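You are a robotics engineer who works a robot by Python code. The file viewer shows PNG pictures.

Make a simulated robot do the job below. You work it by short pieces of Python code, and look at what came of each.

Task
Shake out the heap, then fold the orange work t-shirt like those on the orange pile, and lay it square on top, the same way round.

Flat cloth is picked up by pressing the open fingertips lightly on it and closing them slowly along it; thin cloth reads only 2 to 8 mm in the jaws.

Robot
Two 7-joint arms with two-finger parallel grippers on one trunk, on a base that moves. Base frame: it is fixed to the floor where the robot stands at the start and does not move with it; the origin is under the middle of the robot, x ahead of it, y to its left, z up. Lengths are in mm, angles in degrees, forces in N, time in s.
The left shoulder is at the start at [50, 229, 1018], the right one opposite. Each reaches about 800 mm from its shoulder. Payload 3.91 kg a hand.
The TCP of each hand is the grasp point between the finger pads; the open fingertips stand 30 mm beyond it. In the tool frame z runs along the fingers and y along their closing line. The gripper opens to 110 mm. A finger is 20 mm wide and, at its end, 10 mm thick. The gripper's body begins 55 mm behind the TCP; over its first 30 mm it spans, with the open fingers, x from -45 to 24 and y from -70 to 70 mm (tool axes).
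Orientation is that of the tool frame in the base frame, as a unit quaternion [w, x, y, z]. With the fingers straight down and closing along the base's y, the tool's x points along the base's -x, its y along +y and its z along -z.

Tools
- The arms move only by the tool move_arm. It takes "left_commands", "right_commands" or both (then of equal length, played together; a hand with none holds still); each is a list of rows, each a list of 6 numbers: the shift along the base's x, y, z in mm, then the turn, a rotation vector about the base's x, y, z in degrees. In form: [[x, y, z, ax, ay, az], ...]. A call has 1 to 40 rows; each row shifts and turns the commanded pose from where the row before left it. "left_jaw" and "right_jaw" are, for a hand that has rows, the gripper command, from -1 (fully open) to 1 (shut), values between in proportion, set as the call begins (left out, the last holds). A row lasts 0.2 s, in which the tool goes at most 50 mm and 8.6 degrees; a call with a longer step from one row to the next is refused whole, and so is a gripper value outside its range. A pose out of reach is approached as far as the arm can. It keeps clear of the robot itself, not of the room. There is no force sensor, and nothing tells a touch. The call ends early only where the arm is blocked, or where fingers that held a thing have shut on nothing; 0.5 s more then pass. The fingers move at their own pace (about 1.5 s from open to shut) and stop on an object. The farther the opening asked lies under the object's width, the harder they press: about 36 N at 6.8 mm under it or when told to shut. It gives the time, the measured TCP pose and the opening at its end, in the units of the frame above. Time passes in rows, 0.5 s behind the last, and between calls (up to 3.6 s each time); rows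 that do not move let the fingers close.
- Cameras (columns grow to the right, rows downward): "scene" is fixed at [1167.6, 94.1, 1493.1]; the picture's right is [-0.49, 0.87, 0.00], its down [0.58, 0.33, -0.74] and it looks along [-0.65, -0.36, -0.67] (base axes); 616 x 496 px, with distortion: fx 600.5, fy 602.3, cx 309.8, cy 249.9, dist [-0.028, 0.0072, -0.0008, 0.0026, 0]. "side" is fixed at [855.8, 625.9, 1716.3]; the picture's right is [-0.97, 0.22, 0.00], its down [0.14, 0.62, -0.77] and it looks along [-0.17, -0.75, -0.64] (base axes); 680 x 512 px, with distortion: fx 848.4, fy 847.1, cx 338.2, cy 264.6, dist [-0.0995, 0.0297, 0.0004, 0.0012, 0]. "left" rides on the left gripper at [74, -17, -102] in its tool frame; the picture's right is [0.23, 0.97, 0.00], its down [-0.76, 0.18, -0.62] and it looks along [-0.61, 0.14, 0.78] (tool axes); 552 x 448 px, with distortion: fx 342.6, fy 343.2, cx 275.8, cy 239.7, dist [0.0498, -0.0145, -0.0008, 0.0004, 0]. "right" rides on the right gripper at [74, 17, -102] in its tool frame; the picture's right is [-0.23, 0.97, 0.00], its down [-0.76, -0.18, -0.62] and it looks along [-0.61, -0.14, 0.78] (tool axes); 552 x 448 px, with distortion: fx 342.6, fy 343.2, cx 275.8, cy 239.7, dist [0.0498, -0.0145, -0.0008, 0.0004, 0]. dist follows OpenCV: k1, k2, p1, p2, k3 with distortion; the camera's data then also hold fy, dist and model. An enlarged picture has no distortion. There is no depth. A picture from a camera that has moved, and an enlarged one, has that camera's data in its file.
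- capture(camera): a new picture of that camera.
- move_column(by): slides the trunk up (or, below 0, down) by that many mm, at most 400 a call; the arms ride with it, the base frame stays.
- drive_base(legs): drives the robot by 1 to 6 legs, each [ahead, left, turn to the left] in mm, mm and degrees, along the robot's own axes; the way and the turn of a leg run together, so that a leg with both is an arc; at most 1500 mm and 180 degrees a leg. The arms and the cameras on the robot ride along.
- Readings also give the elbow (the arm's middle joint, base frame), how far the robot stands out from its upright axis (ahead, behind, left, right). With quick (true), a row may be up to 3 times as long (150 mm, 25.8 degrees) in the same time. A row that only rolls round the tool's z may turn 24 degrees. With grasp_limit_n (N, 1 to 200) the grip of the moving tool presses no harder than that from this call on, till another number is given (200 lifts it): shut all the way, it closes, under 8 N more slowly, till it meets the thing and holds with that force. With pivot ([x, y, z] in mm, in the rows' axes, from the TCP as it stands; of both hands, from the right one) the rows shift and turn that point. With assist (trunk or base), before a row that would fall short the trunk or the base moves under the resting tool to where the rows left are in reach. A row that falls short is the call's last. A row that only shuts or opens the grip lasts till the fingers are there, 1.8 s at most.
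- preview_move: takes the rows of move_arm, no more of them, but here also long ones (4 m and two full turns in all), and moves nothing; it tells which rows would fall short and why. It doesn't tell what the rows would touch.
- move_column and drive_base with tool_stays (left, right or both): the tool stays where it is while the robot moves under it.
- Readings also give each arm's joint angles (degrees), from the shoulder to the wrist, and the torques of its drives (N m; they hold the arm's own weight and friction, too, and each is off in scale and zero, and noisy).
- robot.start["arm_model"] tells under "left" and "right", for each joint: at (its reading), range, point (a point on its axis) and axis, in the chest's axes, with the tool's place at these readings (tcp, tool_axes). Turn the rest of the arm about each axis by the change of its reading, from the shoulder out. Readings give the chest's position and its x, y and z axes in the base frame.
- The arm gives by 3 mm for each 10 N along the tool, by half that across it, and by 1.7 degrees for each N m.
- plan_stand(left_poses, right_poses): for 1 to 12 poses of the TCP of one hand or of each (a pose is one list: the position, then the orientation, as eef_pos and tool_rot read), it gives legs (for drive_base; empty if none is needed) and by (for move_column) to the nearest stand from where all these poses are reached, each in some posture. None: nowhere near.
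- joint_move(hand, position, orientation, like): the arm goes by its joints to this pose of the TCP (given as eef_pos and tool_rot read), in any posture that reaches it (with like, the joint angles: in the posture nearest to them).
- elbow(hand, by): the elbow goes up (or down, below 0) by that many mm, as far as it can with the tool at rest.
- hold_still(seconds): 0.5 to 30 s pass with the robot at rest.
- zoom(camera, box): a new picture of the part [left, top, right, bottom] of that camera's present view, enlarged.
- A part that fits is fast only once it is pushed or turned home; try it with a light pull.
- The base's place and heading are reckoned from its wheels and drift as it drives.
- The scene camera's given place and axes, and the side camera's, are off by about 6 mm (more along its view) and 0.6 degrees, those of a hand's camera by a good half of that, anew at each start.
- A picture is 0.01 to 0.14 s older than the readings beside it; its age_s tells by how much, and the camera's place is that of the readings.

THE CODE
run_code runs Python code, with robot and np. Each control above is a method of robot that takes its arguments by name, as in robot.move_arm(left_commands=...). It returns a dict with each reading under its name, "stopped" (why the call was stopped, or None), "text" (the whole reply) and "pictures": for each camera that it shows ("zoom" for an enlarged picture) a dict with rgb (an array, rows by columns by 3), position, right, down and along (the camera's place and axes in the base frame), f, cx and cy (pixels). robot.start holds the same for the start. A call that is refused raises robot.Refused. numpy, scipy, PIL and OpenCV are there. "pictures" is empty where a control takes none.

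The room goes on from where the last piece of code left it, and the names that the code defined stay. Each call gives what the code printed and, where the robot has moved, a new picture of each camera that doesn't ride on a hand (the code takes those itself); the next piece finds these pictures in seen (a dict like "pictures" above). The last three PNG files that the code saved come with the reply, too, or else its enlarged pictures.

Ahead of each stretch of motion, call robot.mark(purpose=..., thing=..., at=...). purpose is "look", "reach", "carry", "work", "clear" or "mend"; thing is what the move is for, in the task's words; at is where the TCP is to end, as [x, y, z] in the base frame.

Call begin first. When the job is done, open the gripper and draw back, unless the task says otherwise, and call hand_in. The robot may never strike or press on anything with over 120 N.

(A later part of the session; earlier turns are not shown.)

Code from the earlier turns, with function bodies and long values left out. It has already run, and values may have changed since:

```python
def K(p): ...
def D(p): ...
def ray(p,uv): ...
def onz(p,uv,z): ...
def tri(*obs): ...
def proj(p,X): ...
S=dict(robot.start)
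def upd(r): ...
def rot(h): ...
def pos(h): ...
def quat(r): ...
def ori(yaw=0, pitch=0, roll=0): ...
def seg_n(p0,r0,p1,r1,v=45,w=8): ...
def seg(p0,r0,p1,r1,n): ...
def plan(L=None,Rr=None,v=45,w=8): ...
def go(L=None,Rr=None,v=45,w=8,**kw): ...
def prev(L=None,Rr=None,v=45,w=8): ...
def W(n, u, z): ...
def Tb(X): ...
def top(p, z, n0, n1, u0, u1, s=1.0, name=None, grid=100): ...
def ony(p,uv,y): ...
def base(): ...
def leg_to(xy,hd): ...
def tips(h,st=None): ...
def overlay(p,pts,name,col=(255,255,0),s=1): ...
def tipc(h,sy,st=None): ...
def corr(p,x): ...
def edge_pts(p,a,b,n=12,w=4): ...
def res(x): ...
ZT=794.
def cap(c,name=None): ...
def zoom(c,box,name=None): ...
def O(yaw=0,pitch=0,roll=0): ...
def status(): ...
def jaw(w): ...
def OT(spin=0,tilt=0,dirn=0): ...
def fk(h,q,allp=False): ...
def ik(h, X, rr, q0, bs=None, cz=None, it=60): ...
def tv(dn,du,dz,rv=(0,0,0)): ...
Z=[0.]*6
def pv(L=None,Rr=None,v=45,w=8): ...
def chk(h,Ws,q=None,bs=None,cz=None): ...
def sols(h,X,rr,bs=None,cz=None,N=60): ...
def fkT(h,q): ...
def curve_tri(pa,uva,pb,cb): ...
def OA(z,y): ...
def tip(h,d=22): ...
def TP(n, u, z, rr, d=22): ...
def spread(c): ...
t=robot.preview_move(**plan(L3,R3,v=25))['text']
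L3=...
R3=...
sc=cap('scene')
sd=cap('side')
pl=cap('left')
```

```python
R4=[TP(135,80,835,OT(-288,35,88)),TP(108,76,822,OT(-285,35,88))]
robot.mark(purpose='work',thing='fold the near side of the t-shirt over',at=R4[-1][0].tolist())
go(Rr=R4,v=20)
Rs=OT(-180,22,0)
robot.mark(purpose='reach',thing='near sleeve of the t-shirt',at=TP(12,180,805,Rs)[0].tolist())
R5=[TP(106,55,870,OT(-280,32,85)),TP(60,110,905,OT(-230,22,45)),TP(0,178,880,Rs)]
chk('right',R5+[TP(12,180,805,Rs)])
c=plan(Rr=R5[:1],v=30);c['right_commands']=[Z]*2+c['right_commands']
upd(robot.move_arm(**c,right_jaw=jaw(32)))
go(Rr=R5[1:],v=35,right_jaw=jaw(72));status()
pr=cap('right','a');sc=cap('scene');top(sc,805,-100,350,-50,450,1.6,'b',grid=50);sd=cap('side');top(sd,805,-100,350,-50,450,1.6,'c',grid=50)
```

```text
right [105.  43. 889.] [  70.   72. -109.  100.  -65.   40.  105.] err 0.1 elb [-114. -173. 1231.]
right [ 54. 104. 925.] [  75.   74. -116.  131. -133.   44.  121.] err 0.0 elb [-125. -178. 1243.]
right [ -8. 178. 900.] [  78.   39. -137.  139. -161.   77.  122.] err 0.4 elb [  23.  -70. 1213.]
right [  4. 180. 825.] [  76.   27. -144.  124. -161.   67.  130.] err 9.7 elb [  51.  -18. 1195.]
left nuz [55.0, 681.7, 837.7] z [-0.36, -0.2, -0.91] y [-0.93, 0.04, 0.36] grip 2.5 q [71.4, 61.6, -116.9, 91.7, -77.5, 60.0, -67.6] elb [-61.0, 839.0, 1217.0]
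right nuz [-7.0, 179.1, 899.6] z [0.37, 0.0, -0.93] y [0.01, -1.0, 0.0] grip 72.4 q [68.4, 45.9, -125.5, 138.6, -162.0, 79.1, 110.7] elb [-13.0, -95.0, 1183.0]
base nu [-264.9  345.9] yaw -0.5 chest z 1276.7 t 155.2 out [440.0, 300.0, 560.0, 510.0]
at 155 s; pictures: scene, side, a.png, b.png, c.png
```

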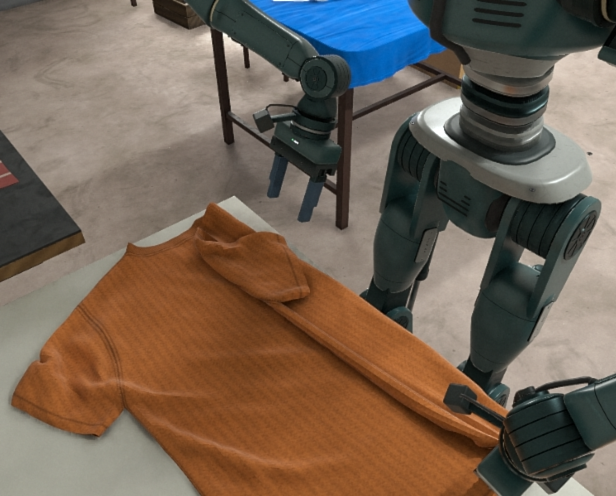

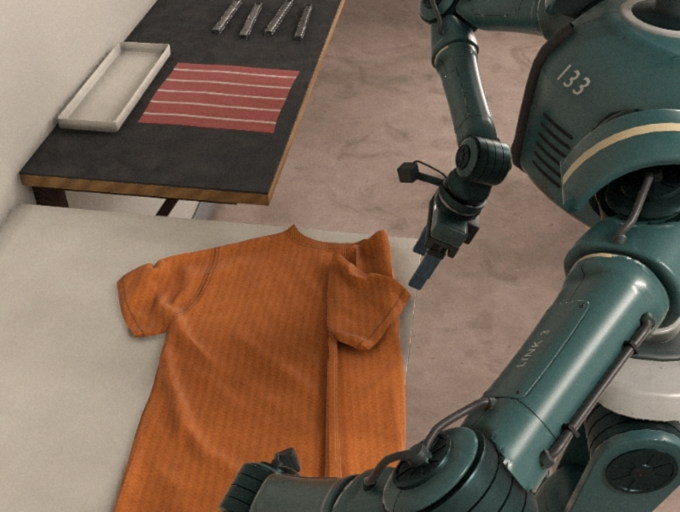

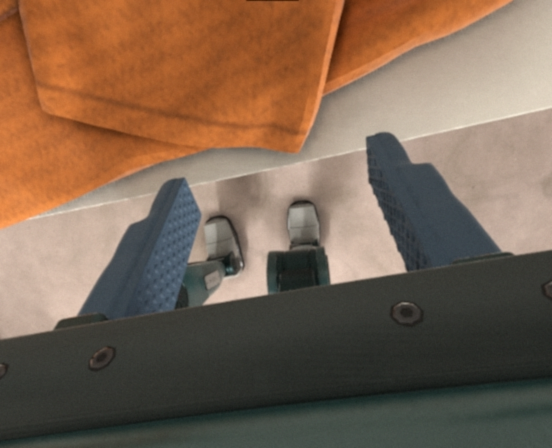

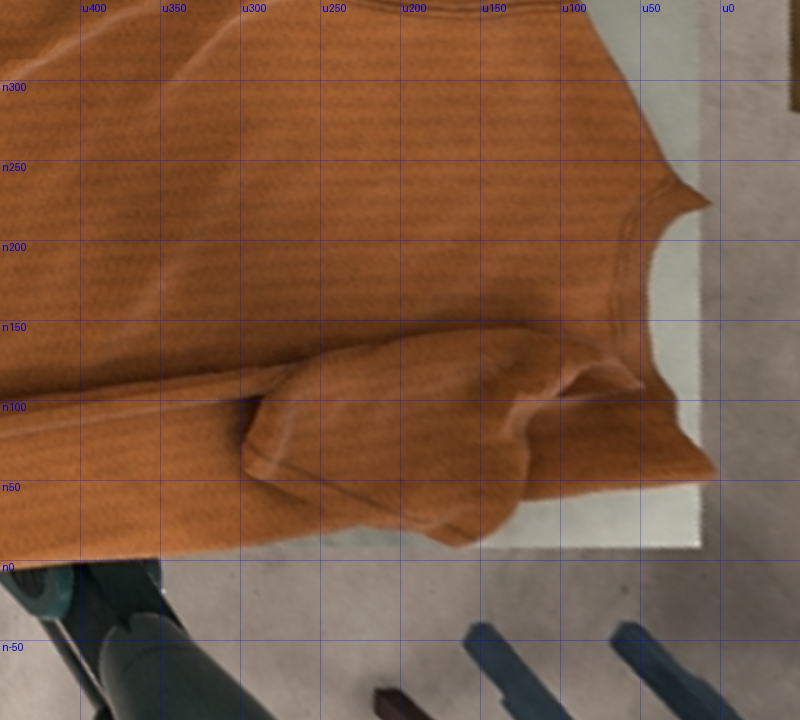

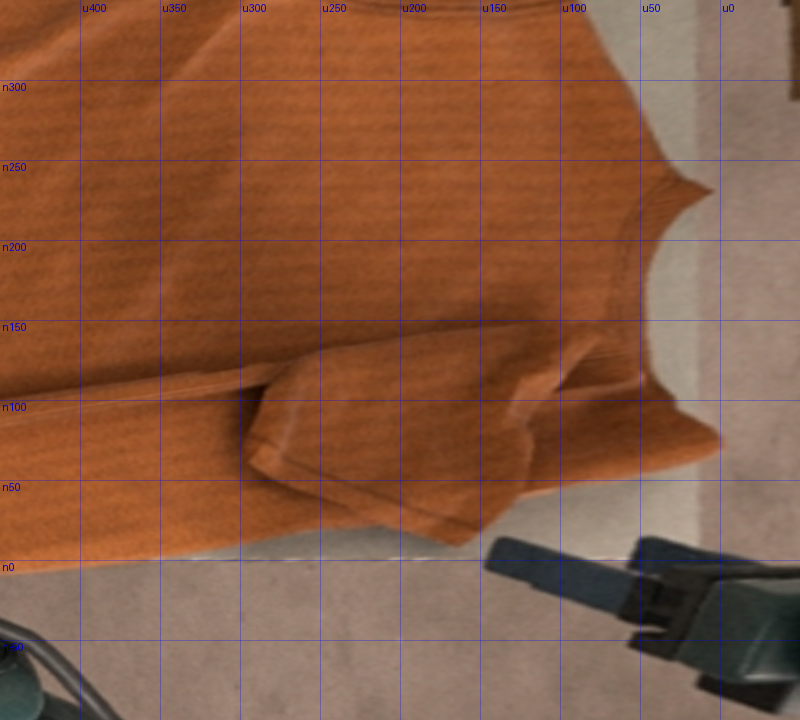

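```python
zr=zoom('right',[140,40,400,220],'a');zb=zoom('side',[360,250,440,350],'b')
sc=cap('scene');sd=cap('side');pr=cap('right')
x,e=tri((pr,(301,151)),(sd,(410,296)));print('tip',Tb(x).round(),e)
x,e=tri((pr,(301,151)),(sd,(410,296)),(sc,(287,246)));print('tip',Tb(x).round(),e)
x,e=tri((pr,(44,112)),(sd,(368,349)),(sc,(308,296)));print('low',Tb(x).round(),e)
print('edge',[Tb(onz(pr,uv,ZT)).round().tolist() for uv in [(30,216),(280,163),(540,109)]])
print('roll',[Tb(onz(pr,uv,803)).round().tolist() for uv in [(100,183),(205,150),(327,94),(420,47)]])
print('sleeve',[Tb(onz(pr,uv,810)).round().tolist() for uv in [(205,149),(250,149),(301,151),(322,97),(340,20)]])
```

```text
tip [ 11. 166. 805.] [2.3, 2.3]
tip [ 10. 168. 796.] [3.8, 8.2, 9.9]
low [ 64. 307. 815.] [1.8, 4.6, 4.3]
edge [[6.0, 363.0, 794.0], [8.0, 181.0, 794.0], [7.0, 28.0, 794.0]]
roll [[19.0, 299.0, 803.0], [26.0, 225.0, 803.0], [42.0, 146.0, 803.0], [54.0, 93.0, 803.0]]
sleeve [[26.0, 223.0, 810.0], [21.0, 196.0, 810.0], [14.0, 166.0, 810.0], [40.0, 149.0, 810.0], [75.0, 134.0, 810.0]]
at 155 s; pictures: a.png, b.png
```

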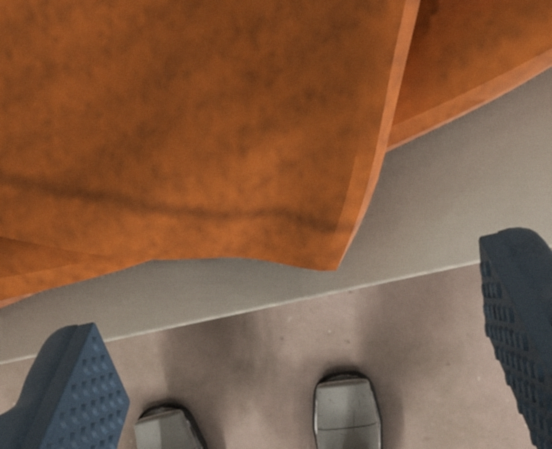

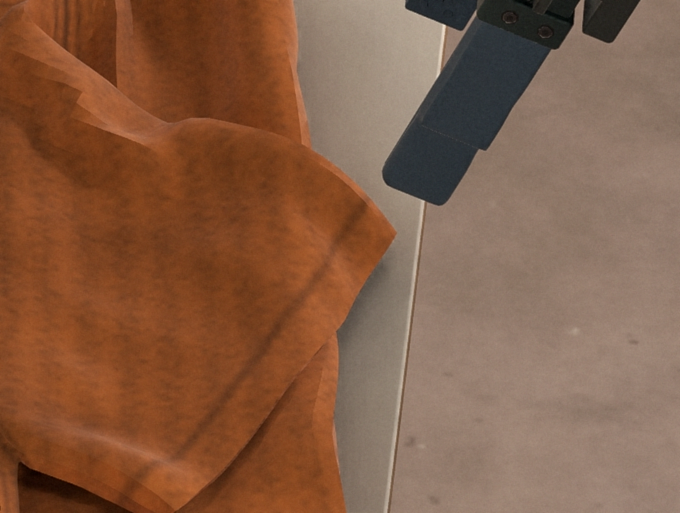

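```python
Rs=OT(-168.5,6,10)
R6=[TP(18,178,835,Rs,30),TP(22,178,797,Rs,30)]
chk('right',R6)
robot.mark(purpose='reach',thing='near sleeve of the t-shirt',at=R6[-1][0].tolist())
go(Rr=R6,v=[22,13],right_jaw=jaw(62));status();print(tip('right',30),S['right_joint torques'])
pr=cap('right','a')
upd(robot.move_arm(right_commands=[Z]*2,right_jaw=1.0));status();print(tip('right',30))
pr=cap('right','b');zb=zoom('side',[340,230,440,350],'c')
```

```text
right [ 15. 177. 865.] [  76.   43. -127.  126. -137.   62.   88.] err 0.0 elb [   9.  -85. 1207.]
right [ 19. 177. 827.] [  71.   40. -127.  119. -140.   58.   88.] err 0.0 elb [  11.  -74. 1186.]
left nuz [54.9, 681.8, 837.8] z [-0.36, -0.2, -0.91] y [-0.93, 0.04, 0.36] grip 2.5 q [71.3, 61.5, -116.9, 91.6, -77.5, 59.8, -67.7] elb [-61.0, 839.0, 1217.0]
right nuz [18.6, 177.5, 829.1] z [0.1, 0.02, -0.99] y [0.2, -0.98, 0.0] grip 62.1 q [68.2, 42.4, -123.4, 119.0, -139.6, 59.6, 85.1] elb [-2.0, -80.0, 1179.0]
base nu [-264.9  345.9] yaw -0.5 chest z 1277.8 t 156.8 out [440.0, 300.0, 560.0, 500.0]
[ 21.62285922 178.08721687 799.26368713] [7.17, 1.76, 3.1, 1.44, -0.18, -0.02, -0.09]
left nuz [55.0, 681.8, 837.7] z [-0.36, -0.2, -0.91] y [-0.93, 0.04, 0.36] grip 2.5 q [71.3, 61.5, -116.9, 91.6, -77.5, 59.8, -67.7] elb [-61.0, 839.0, 1217.0]
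right nuz [18.4, 177.5, 829.1] z [0.11, 0.02, -0.99] y [0.2, -0.98, 0.0] grip 4.4 q [67.9, 42.4, -123.2, 119.2, -140.1, 60.1, 85.4] elb [-2.0, -80.0, 1178.0]
base nu [-264.9  345.9] yaw -0.5 chest z 1277.6 t 162.3 out [440.0, 300.0, 560.0, 500.0]
[ 21.6415379  178.05937169 799.27776952]
at 162 s; pictures: scene, side, a.png, b.png, c.png
```

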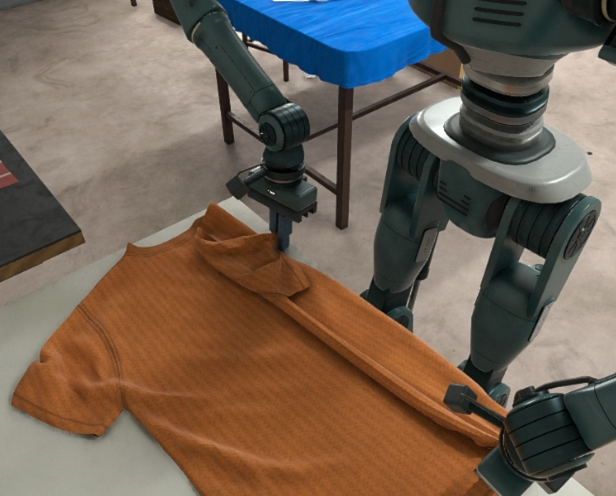

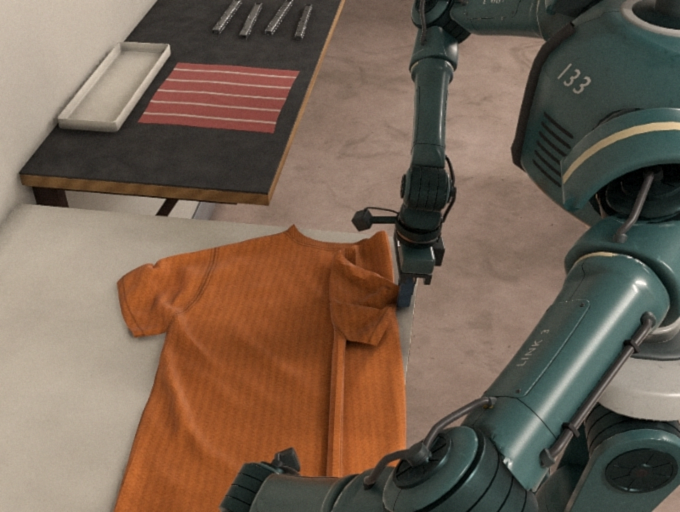

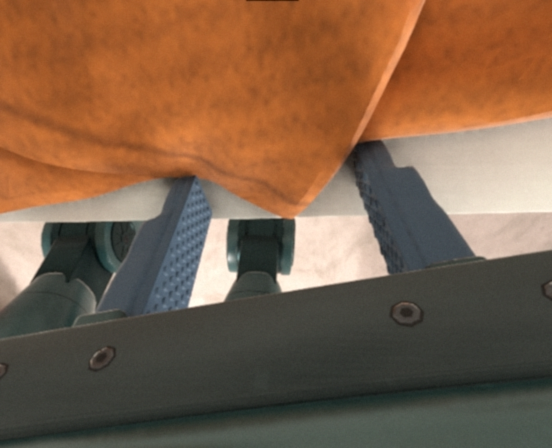

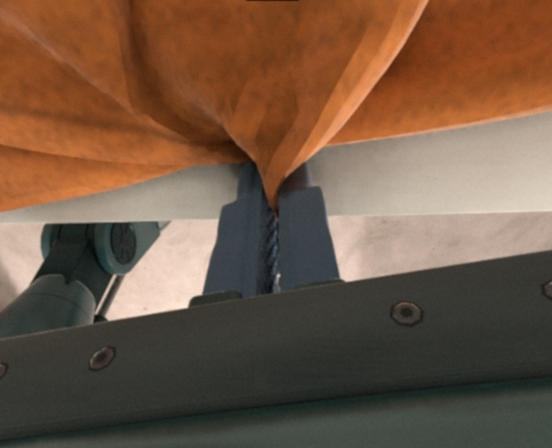

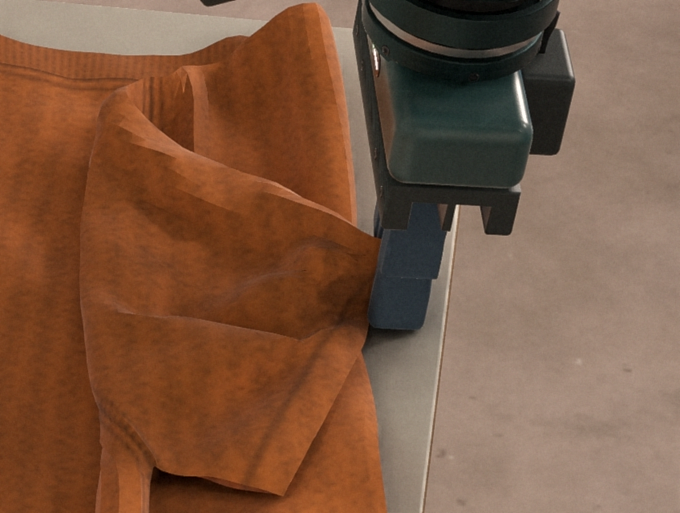

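```python
ZT=797.
R7=[TP(0,179,870,OT(-170,8,180)),TP(-22,182,940,OT(-172,22,180)),TP(40,186,958,OT(-174,32,180)),TP(120,190,905,OT(-175,40,180)),TP(168,193,830,OT(-175,45,180))]
chk('right',R7)
t=robot.preview_move(**plan(Rr=R7,v=28))['text'];print(t)
if t.startswith('every'):
    robot.mark(purpose='work',thing='fold the near sleeve of the t-shirt onto its back',at=R7[-1][0].tolist())
    go(Rr=R7,v=28);status()
    sc=cap('scene');top(sc,805,-100,550,-50,750,1.1,'b');sd=cap('side');top(sd,805,-100,550,-50,750,1.1,'c')
```

```text
right [  3. 179. 892.] [  78.   44. -120.  124. -113.   65.   76.] err 0.0 elb [  10.  -87. 1218.]
right [-14. 182. 960.] [  85.   45. -115.  125.  -87.   73.   69.] err 0.0 elb [  11.  -93. 1249.]
right [ 52. 186. 977.] [  86.   39. -111.  106.  -70.   82.   55.] err 0.1 elb [  33.  -66. 1252.]
right [134. 190. 922.] [  78.   24. -110.   70.  -64.   91.   36.] err 0.0 elb [  65.    6. 1208.]
right [184. 193. 846.] [  63.   -3. -112.   11.  -64.  103.    8.] err 15.7 elb [  48.  167. 1125.]
right hand would fall short: row 17 (row 17: the arm is stretched; short by 9.0 mm and 0.0 degrees; the last pose is in reach with the trunk moved by -150.0 mm; with assist the robot looks for a place from which the rows are in reach)
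at 162 s; pictures: scene, side
```

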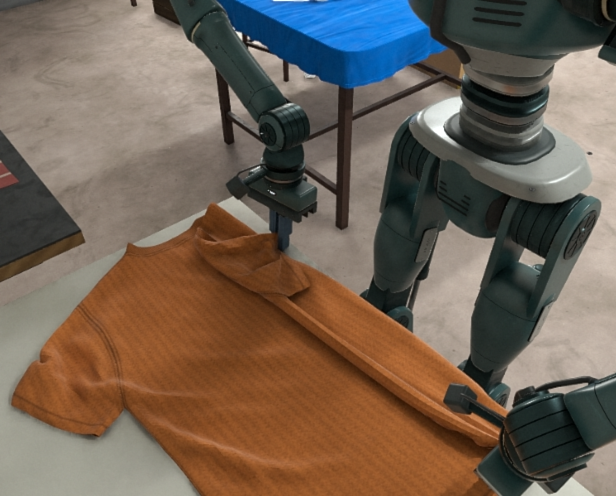

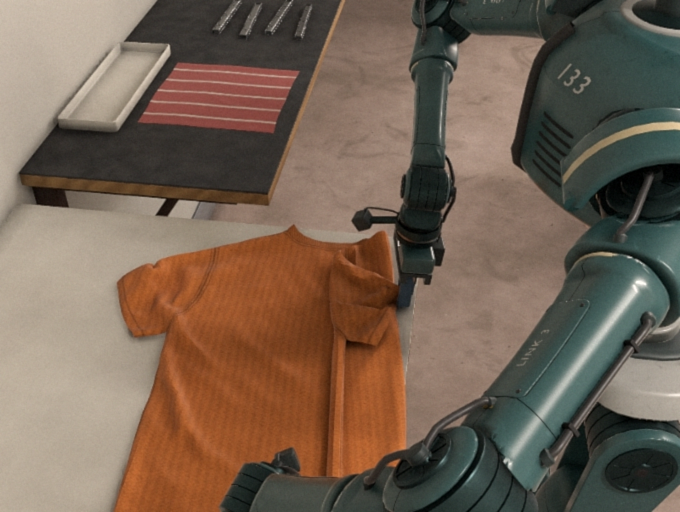

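```python
R7=[TP(0,179,870,OT(-170,8,180)),TP(-22,182,940,OT(-172,20,180)),TP(40,186,958,OT(-174,28,180)),TP(120,190,905,OT(-175,33,180)),TP(166,193,830,OT(-175,33,180))]
chk('right',R7)
t=robot.preview_move(**plan(Rr=R7,v=28))['text'];print(t)
if t.startswith('every'):
    robot.mark(purpose='work',thing='fold the near sleeve of the t-shirt onto its back',at=R7[-1][0].tolist())
    go(Rr=R7,v=28);status()
    sc=cap('scene');top(sc,805,-100,550,-50,750,1.1,'b');sd=cap('side');top(sd,805,-100,550,-50,750,1.1,'c')
```

```text
right [  3. 179. 892.] [  78.   44. -120.  124. -113.   65.   76.] err 0.0 elb [  10.  -87. 1218.]
right [-14. 182. 961.] [  85.   46. -115.  127.  -90.   73.   71.] err 0.2 elb [   9.  -95. 1250.]
right [ 50. 186. 977.] [  87.   40. -111.  109.  -74.   80.   58.] err 0.0 elb [  30.  -71. 1256.]
right [132. 190. 923.] [  79.   27. -110.   78.  -69.   85.   41.] err 0.0 elb [  59.  -13. 1218.]
right [178. 193. 848.] [  70.   14. -111.   49.  -69.   86.   26.] err 0.1 elb [  66.   55. 1166.]
every row is in reach
left nuz [55.1, 681.8, 837.7] z [-0.36, -0.2, -0.91] y [-0.93, 0.04, 0.36] grip 2.5 q [71.3, 61.5, -117.0, 91.6, -77.5, 59.8, -67.7] elb [-61.0, 839.0, 1217.0]
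right nuz [178.4, 192.6, 845.9] z [-0.55, -0.0, -0.84] y [0.07, -1.0, -0.04] grip 2.9 q [69.0, 13.9, -109.7, 47.0, -70.3, 86.4, 25.2] elb [64.0, 60.0, 1162.0]
base nu [-264.9  345.9] yaw -0.5 chest z 1277.7 t 166.4 out [610.0, 300.0, 560.0, 360.0]
at 166 s; pictures: scene, side, b.png, c.png
```

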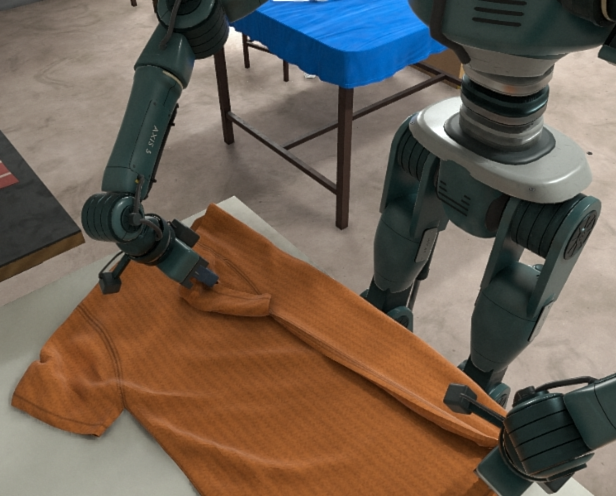

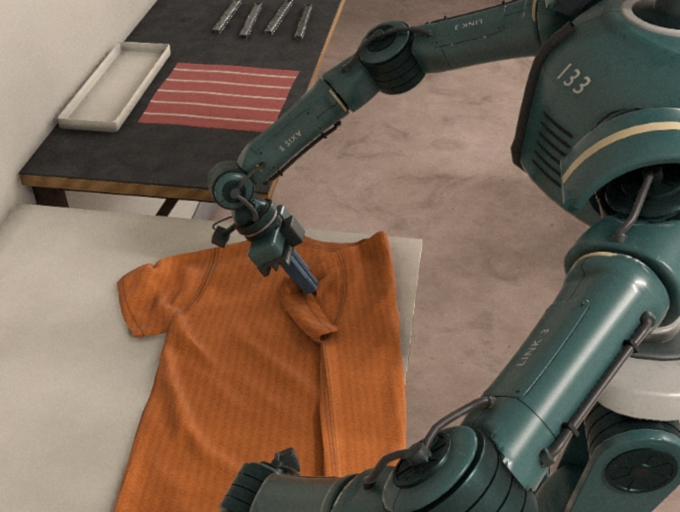

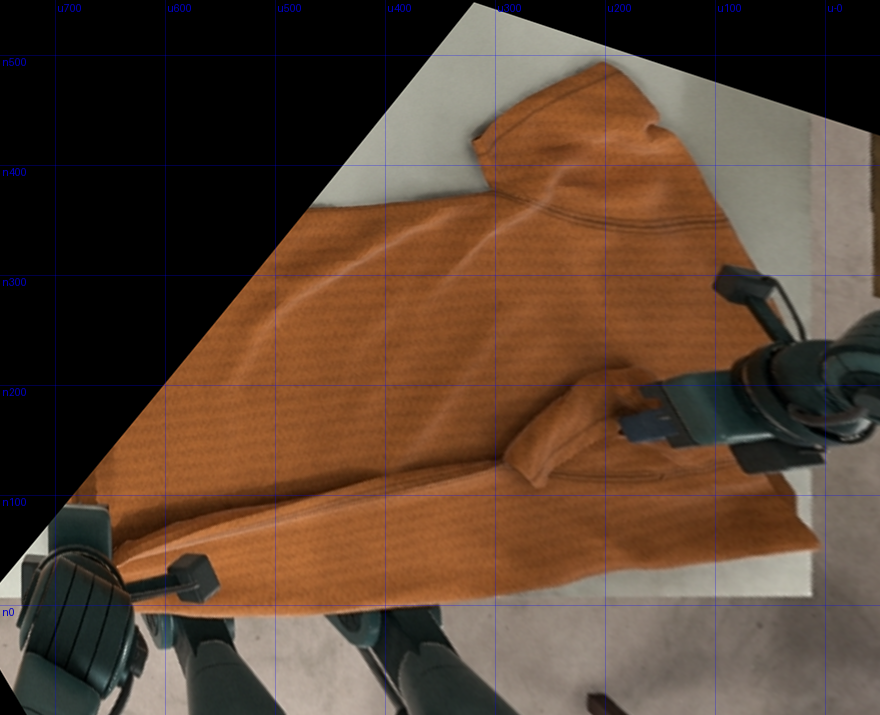

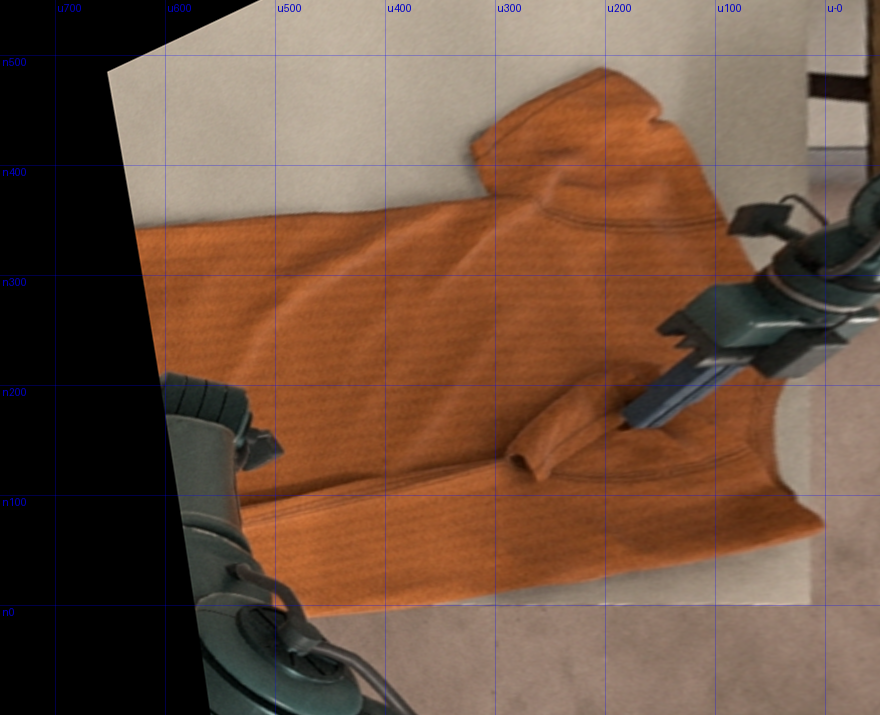

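```python
R8=[TP(110,190,935,OT(-175,30,180)),TP(20,186,992,OT(-175,30,170)),TP(-55,184,968,OT(-175,34,160)),TP(-65,184,930,OT(-175,32,160))]
L8=[TP(25,676,855,OT(90,22,-135)),TP(-15,671,890,OT(90,22,-115)),TP(-55,670,888,OT(90,22,-100)),TP(-60,672,878,OT(90,22,-100))]
chk('right',R8);chk('left',L8)
t=robot.preview_move(**plan(L8,R8,v=32))['text'];print(t)
if t.startswith('every'):
    robot.mark(purpose='mend',thing='reset the near fold line of the t-shirt',at=R8[-1][0].tolist())
    go(L8,R8,v=32);status()
    sc=cap('scene');top(sc,805,-100,550,-50,750,1.1,'b');sd=cap('side');top(sd,805,-100,550,-50,750,1.1,'c')
```

```text
right [121. 190. 954.] [  83.   32. -109.   88.  -71.   85.   47.] err 0.1 elb [  52.  -33. 1237.]
right [  31.  184. 1011.] [  88.   46. -107.  115.  -70.   81.   58.] err 0.0 elb [   9.  -96. 1264.]
right [-43. 180. 986.] [  82.   55. -111.  128.  -75.   71.   60.] err 0.0 elb [ -27. -127. 1244.]
right [-54. 180. 949.] [  78.   53. -114.  127.  -83.   67.   61.] err 0.0 elb [ -25. -123. 1228.]
left [ 31. 682. 875.] [  75.   73. -117.  105.  -82.   57.  -66.] err 0.0 elb [-110.  865. 1242.]
left [-12. 678. 910.] [  77.   88. -117.  119.  -86.   53.  -67.] err 0.0 elb [-182.  883. 1262.]
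left [-54. 678. 908.] [  74.   97. -120.  126.  -93.   45.  -68.] err 0.1 elb [-231.  884. 1274.]
left [-59. 680. 898.] [  73.   96. -121.  125.  -94.   43.  -69.] err 0.3 elb [-228.  885. 1273.]
every row is in reach
left nuz [-58.7, 681.0, 896.3] z [-0.07, -0.37, -0.93] y [-1.0, 0.02, 0.07] grip 2.5 q [69.6, 95.1, -118.9, 124.9, -93.4, 42.3, -68.6] elb [-225.0, 886.0, 1272.0]
right nuz [-54.2, 179.7, 947.8] z [-0.5, 0.18, -0.85] y [0.03, -0.97, -0.22] grip 2.9 q [79.3, 53.2, -115.6, 126.4, -81.9, 66.1, 60.4] elb [-25.0, -120.0, 1232.0]
base nu [-264.9  345.9] yaw -0.5 chest z 1277.7 t 169.5 out [370.0, 300.0, 600.0, 530.0]
at 170 s; pictures: scene, side, b.png, c.png
```

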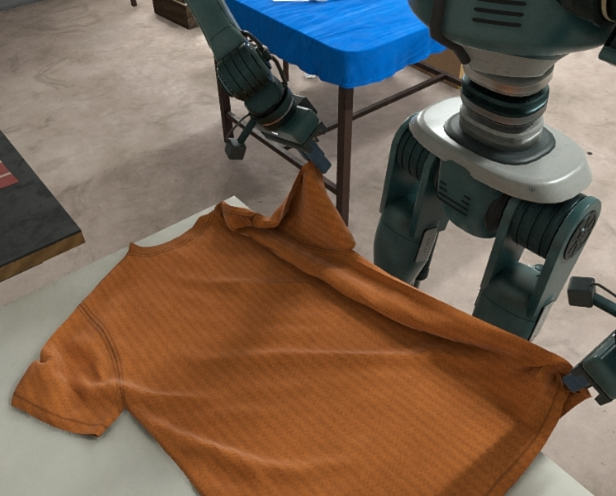

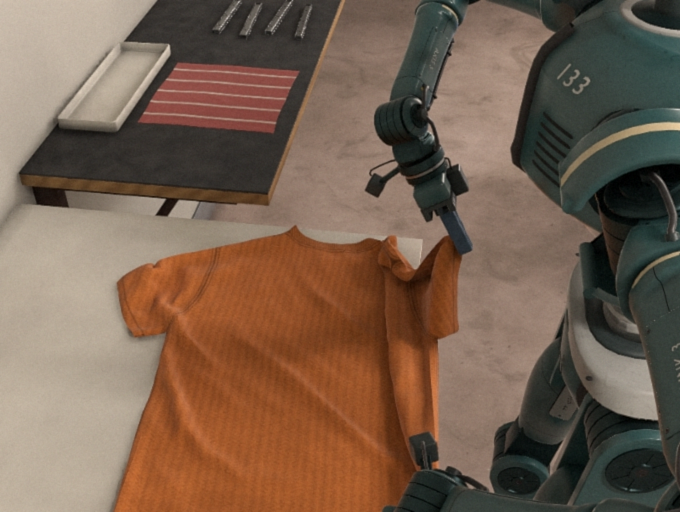

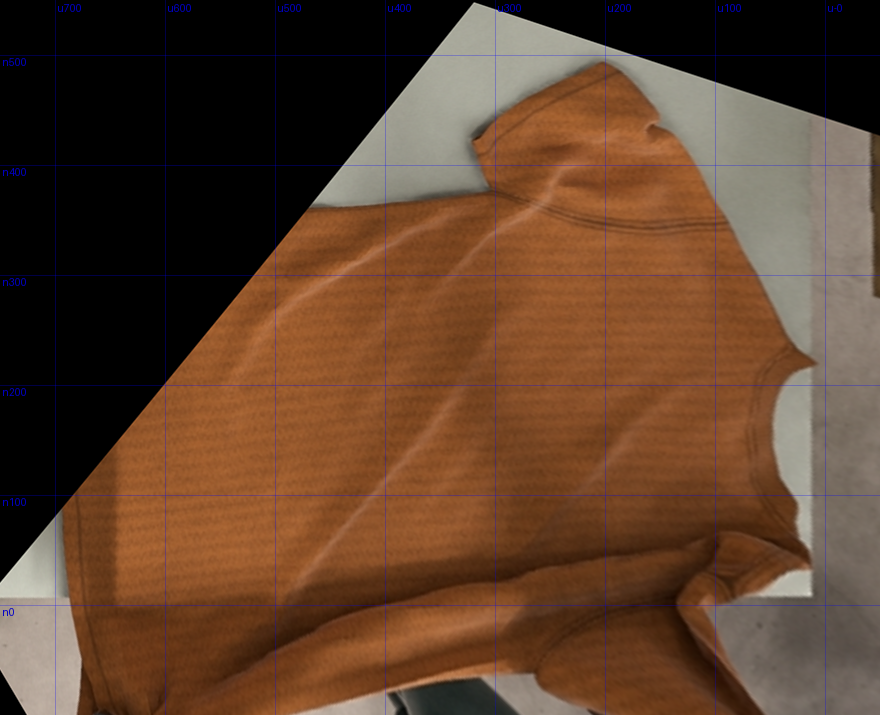

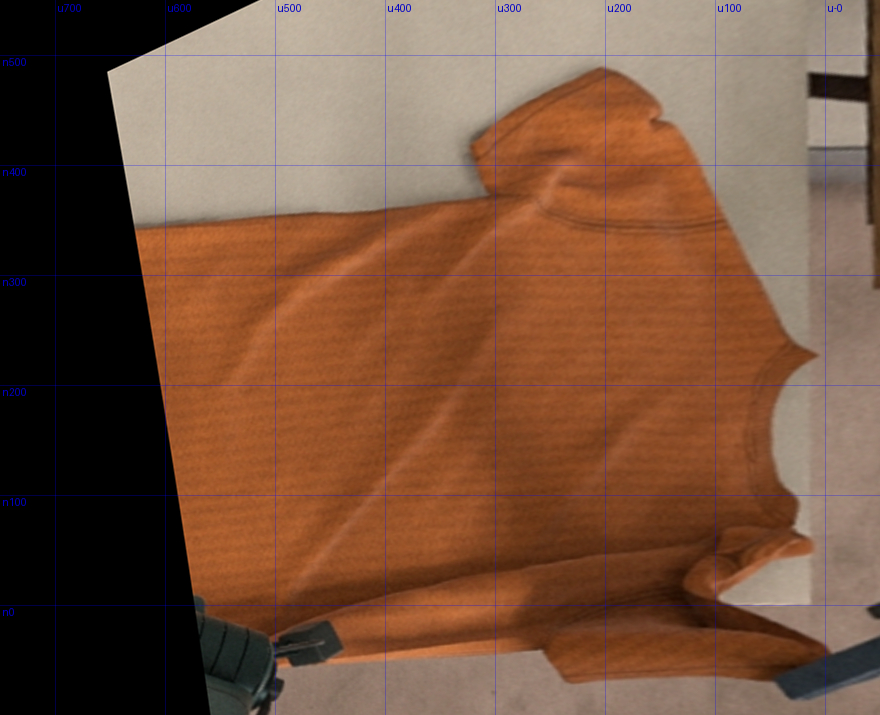

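```python
R9=[TP(-55,180,1030,OT(-175,48,150)),TP(-92,178,975,OT(-175,48,140))]
L9=[TP(-75,660,918,OT(90,24,-100)),TP(-95,668,885,OT(90,22,-95))]
chk('right',R9);chk('left',L9)
t=robot.preview_move(**plan(L9,R9,v=25))['text'];print(t)
if t.startswith('every'):
    robot.mark(purpose='mend',thing='reset the near fold line of the t-shirt',at=R9[-1][0].tolist())
    go(L9[:1],R9[:1],v=25);status()
    za=zoom('scene',[150,100,400,320],'a');zb=zoom('side',[330,150,500,400],'b')
```

```text
right [ -41.  172. 1045.] [  85.   62. -107.  125.  -55.   76.   46.] err 0.0 elb [ -59. -150. 1258.]
right [-79. 167. 990.] [  76.   69. -112.  130.  -64.   63.   38.] err 0.0 elb [ -97. -167. 1240.]
left [-73. 669. 938.] [  72.  103. -116.  132.  -91.   48.  -70.] err 0.0 elb [-264.  881. 1286.]
left [-94. 676. 905.] [  68.  103. -122.  131.  -99.   39.  -69.] err 0.1 elb [-262.  881. 1287.]
every row is in reach
left nuz [-73.3, 667.6, 938.3] z [-0.07, -0.4, -0.91] y [-1.0, 0.01, 0.07] grip 2.5 q [74.3, 102.7, -117.7, 132.5, -91.3, 48.9, -68.9] elb [-264.0, 883.0, 1283.0]
right nuz [-40.3, 171.7, 1045.6] z [-0.64, 0.37, -0.67] y [-0.08, -0.9, -0.43] grip 2.9 q [84.1, 62.7, -105.4, 124.7, -54.8, 76.9, 45.8] elb [-63.0, -149.0, 1256.0]
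base nu [-264.9  345.9] yaw -0.5 chest z 1278.1 t 171.4 out [410.0, 300.0, 600.0, 560.0]
at 172 s; pictures: scene, side, a.png, b.png
```

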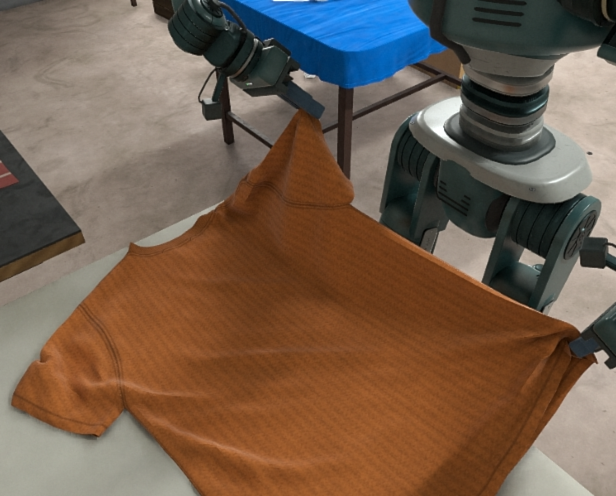

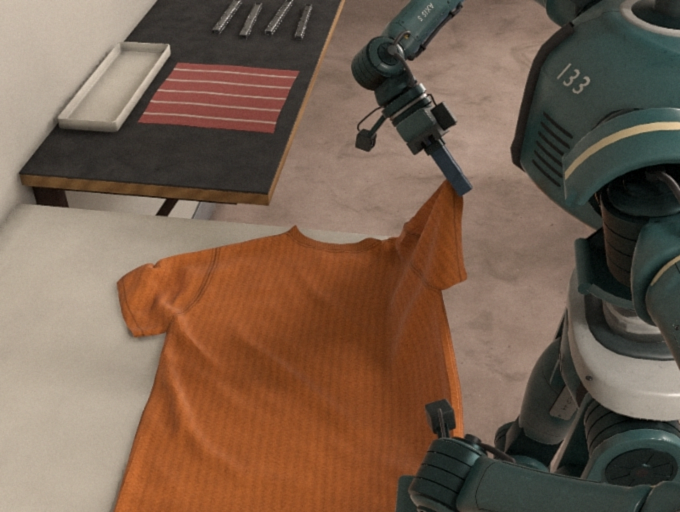

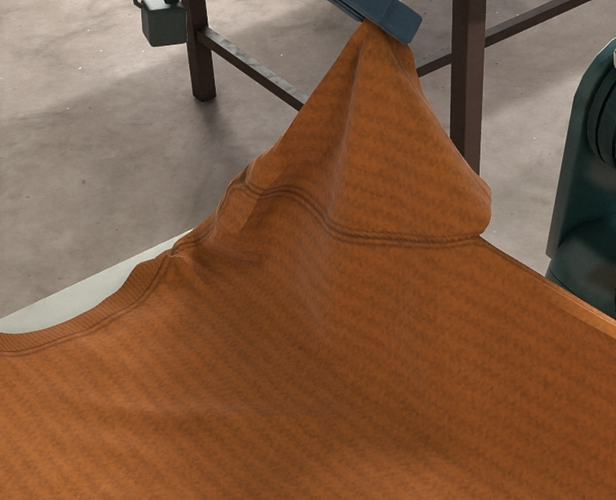

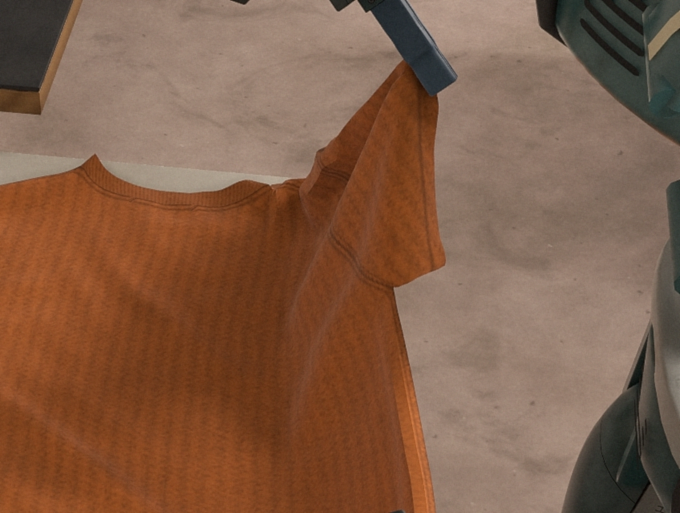

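```python
R9=[TP(-100,172,965,OT(-175,48,140))];L9=[TP(-98,668,880,OT(90,22,-95))]
go(L9,R9,v=22);status()
za=zoom('scene',[150,160,290,290],'a');zb=zoom('side',[330,200,470,320],'b')
sd=cap('side');top(sd,803,-100,350,-50,450,1.6,'c',grid=50)
```

```text
left nuz [-97.2, 677.2, 900.5] z [-0.03, -0.38, -0.93] y [-1.0, 0.01, 0.03] grip 2.5 q [69.4, 101.9, -123.8, 130.3, -99.5, 38.3, -69.1] elb [-261.0, 883.0, 1284.0]
right nuz [-88.3, 161.4, 979.6] z [-0.57, 0.48, -0.67] y [-0.09, -0.85, -0.52] grip 2.9 q [72.9, 70.5, -110.7, 129.2, -66.3, 63.4, 36.6] elb [-107.0, -169.0, 1236.0]
base nu [-264.8  345.9] yaw -0.5 chest z 1278.1 t 173.7 out [350.0, 300.0, 600.0, 580.0]
at 175 s; pictures: scene, side, a.png, b.png, c.png
```

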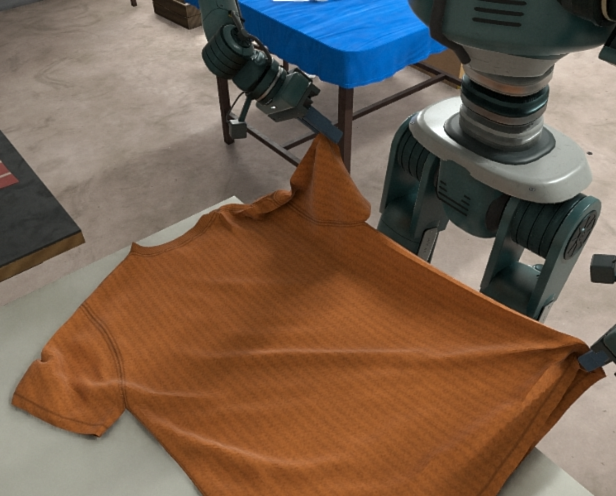

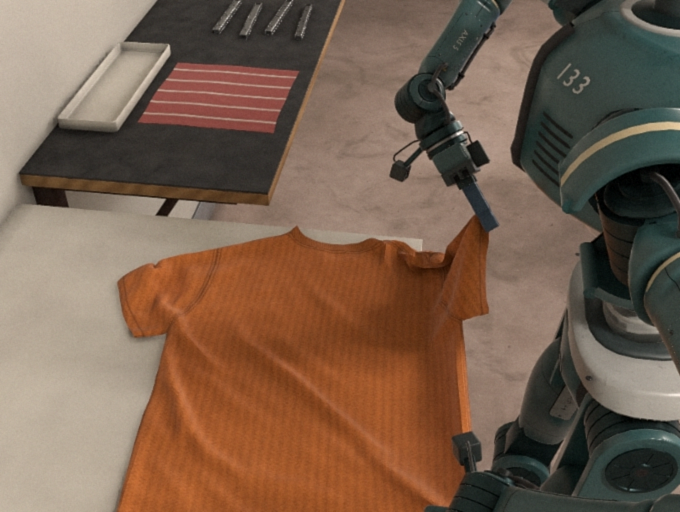

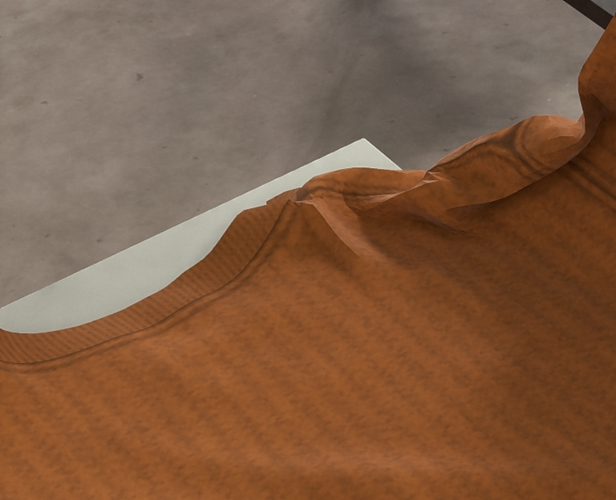

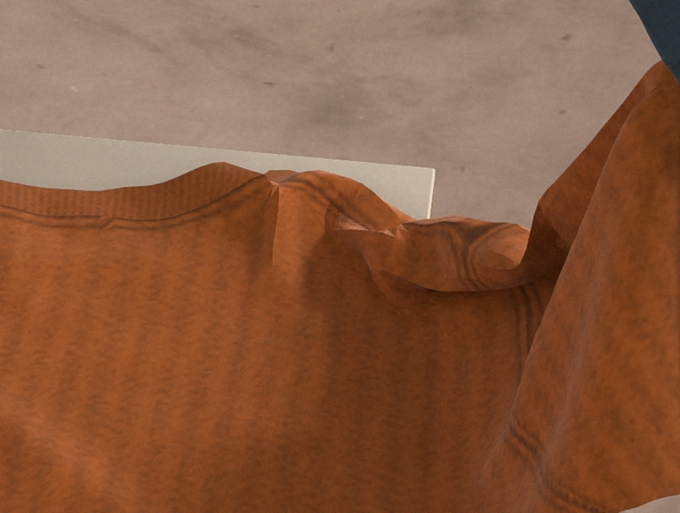

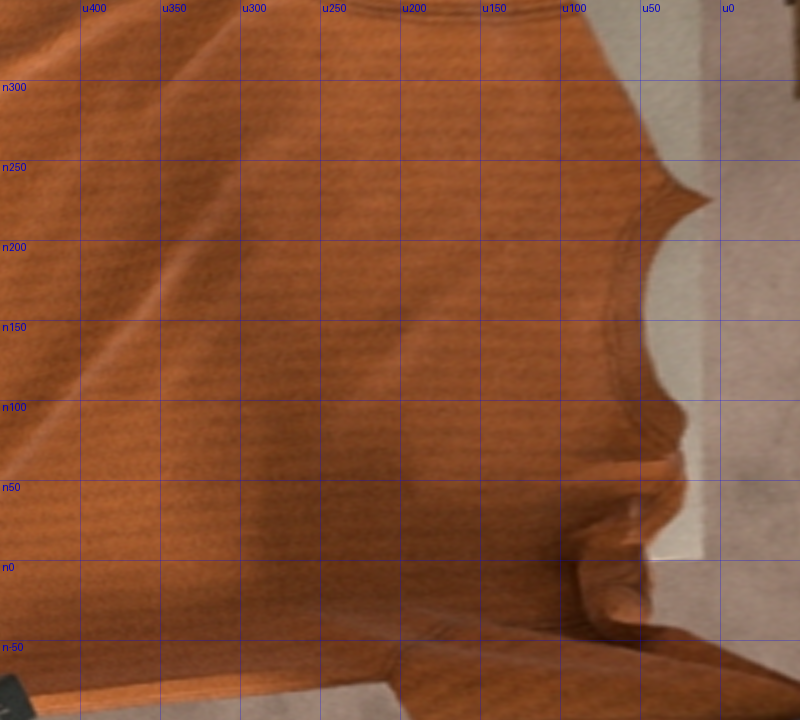

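```python
R10=[TP(-45,160,964,OT(-175,45,150)),TP(20,155,963,OT(-175,42,165)),TP(90,160,936,OT(-175,40,180)),TP(135,176,882,OT(-175,38,180)),TP(152,190,845,OT(-175,37,180))]
L10=[TP(-62,660,890,OT(90,22,-100)),TP(-20,658,886,OT(90,22,-115)),TP(18,662,860,OT(90,22,-135)),TP(38,672,835,OT(90,23,-145)),TP(46,679,817,OT(90,24,-150))]
chk('right',R10);print(spread(plan(L10,R10,v=28)))
t=robot.preview_move(**plan(L10,R10,v=28))['text'];print(t)
if t.startswith('every'):
    robot.mark(purpose='work',thing='fold the near side and sleeve of the t-shirt onto its back',at=R10[-1][0].tolist())
    go(L10,R10,v=28);status()
    za=zoom('side',[260,200,440,360],'a')
    sc=cap('scene');top(sc,805,-100,550,-50,750,1.1,'b');sd=cap('side');top(sd,805,-100,550,-50,750,1.1,'c')
```

```text
right [-32. 152. 980.] [  77.   62. -109.  119.  -63.   73.   40.] err 0.2 elb [ -61. -149. 1235.]
right [ 34. 151. 979.] [  81.   49. -108.  104.  -62.   84.   43.] err 0.0 elb [  -4. -106. 1239.]
right [104. 160. 953.] [  81.   34. -110.   84.  -65.   91.   41.] err 0.0 elb [  46.  -42. 1229.]
right [149. 176. 899.] [  75.   23. -110.   64.  -67.   90.   32.] err 0.0 elb [  63.    9. 1196.]
right [165. 190. 863.] [  71.   16. -110.   52.  -68.   89.   27.] err 0.3 elb [  66.   47. 1171.]
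[505, 505, 506, 507, 509, 510, 511, 512, 513, 511, 509, 508, 504, 501]
every row is in reach
left nuz [53.7, 683.2, 837.1] z [-0.35, -0.2, -0.92] y [-0.94, 0.03, 0.35] grip 2.5 q [70.2, 62.3, -115.7, 92.0, -78.5, 59.6, -67.2] elb [-65.0, 841.0, 1216.0]
right nuz [165.9, 190.2, 862.7] z [-0.6, 0.0, -0.8] y [0.07, -1.0, -0.06] grip 2.9 q [71.1, 15.7, -111.6, 50.7, -66.3, 88.6, 25.9] elb [66.0, 50.0, 1174.0]
base nu [-264.9  345.9] yaw -0.5 chest z 1278.7 t 178.4 out [610.0, 300.0, 560.0, 370.0]
at 178 s; pictures: scene, side, a.png, b.png, c.png
```

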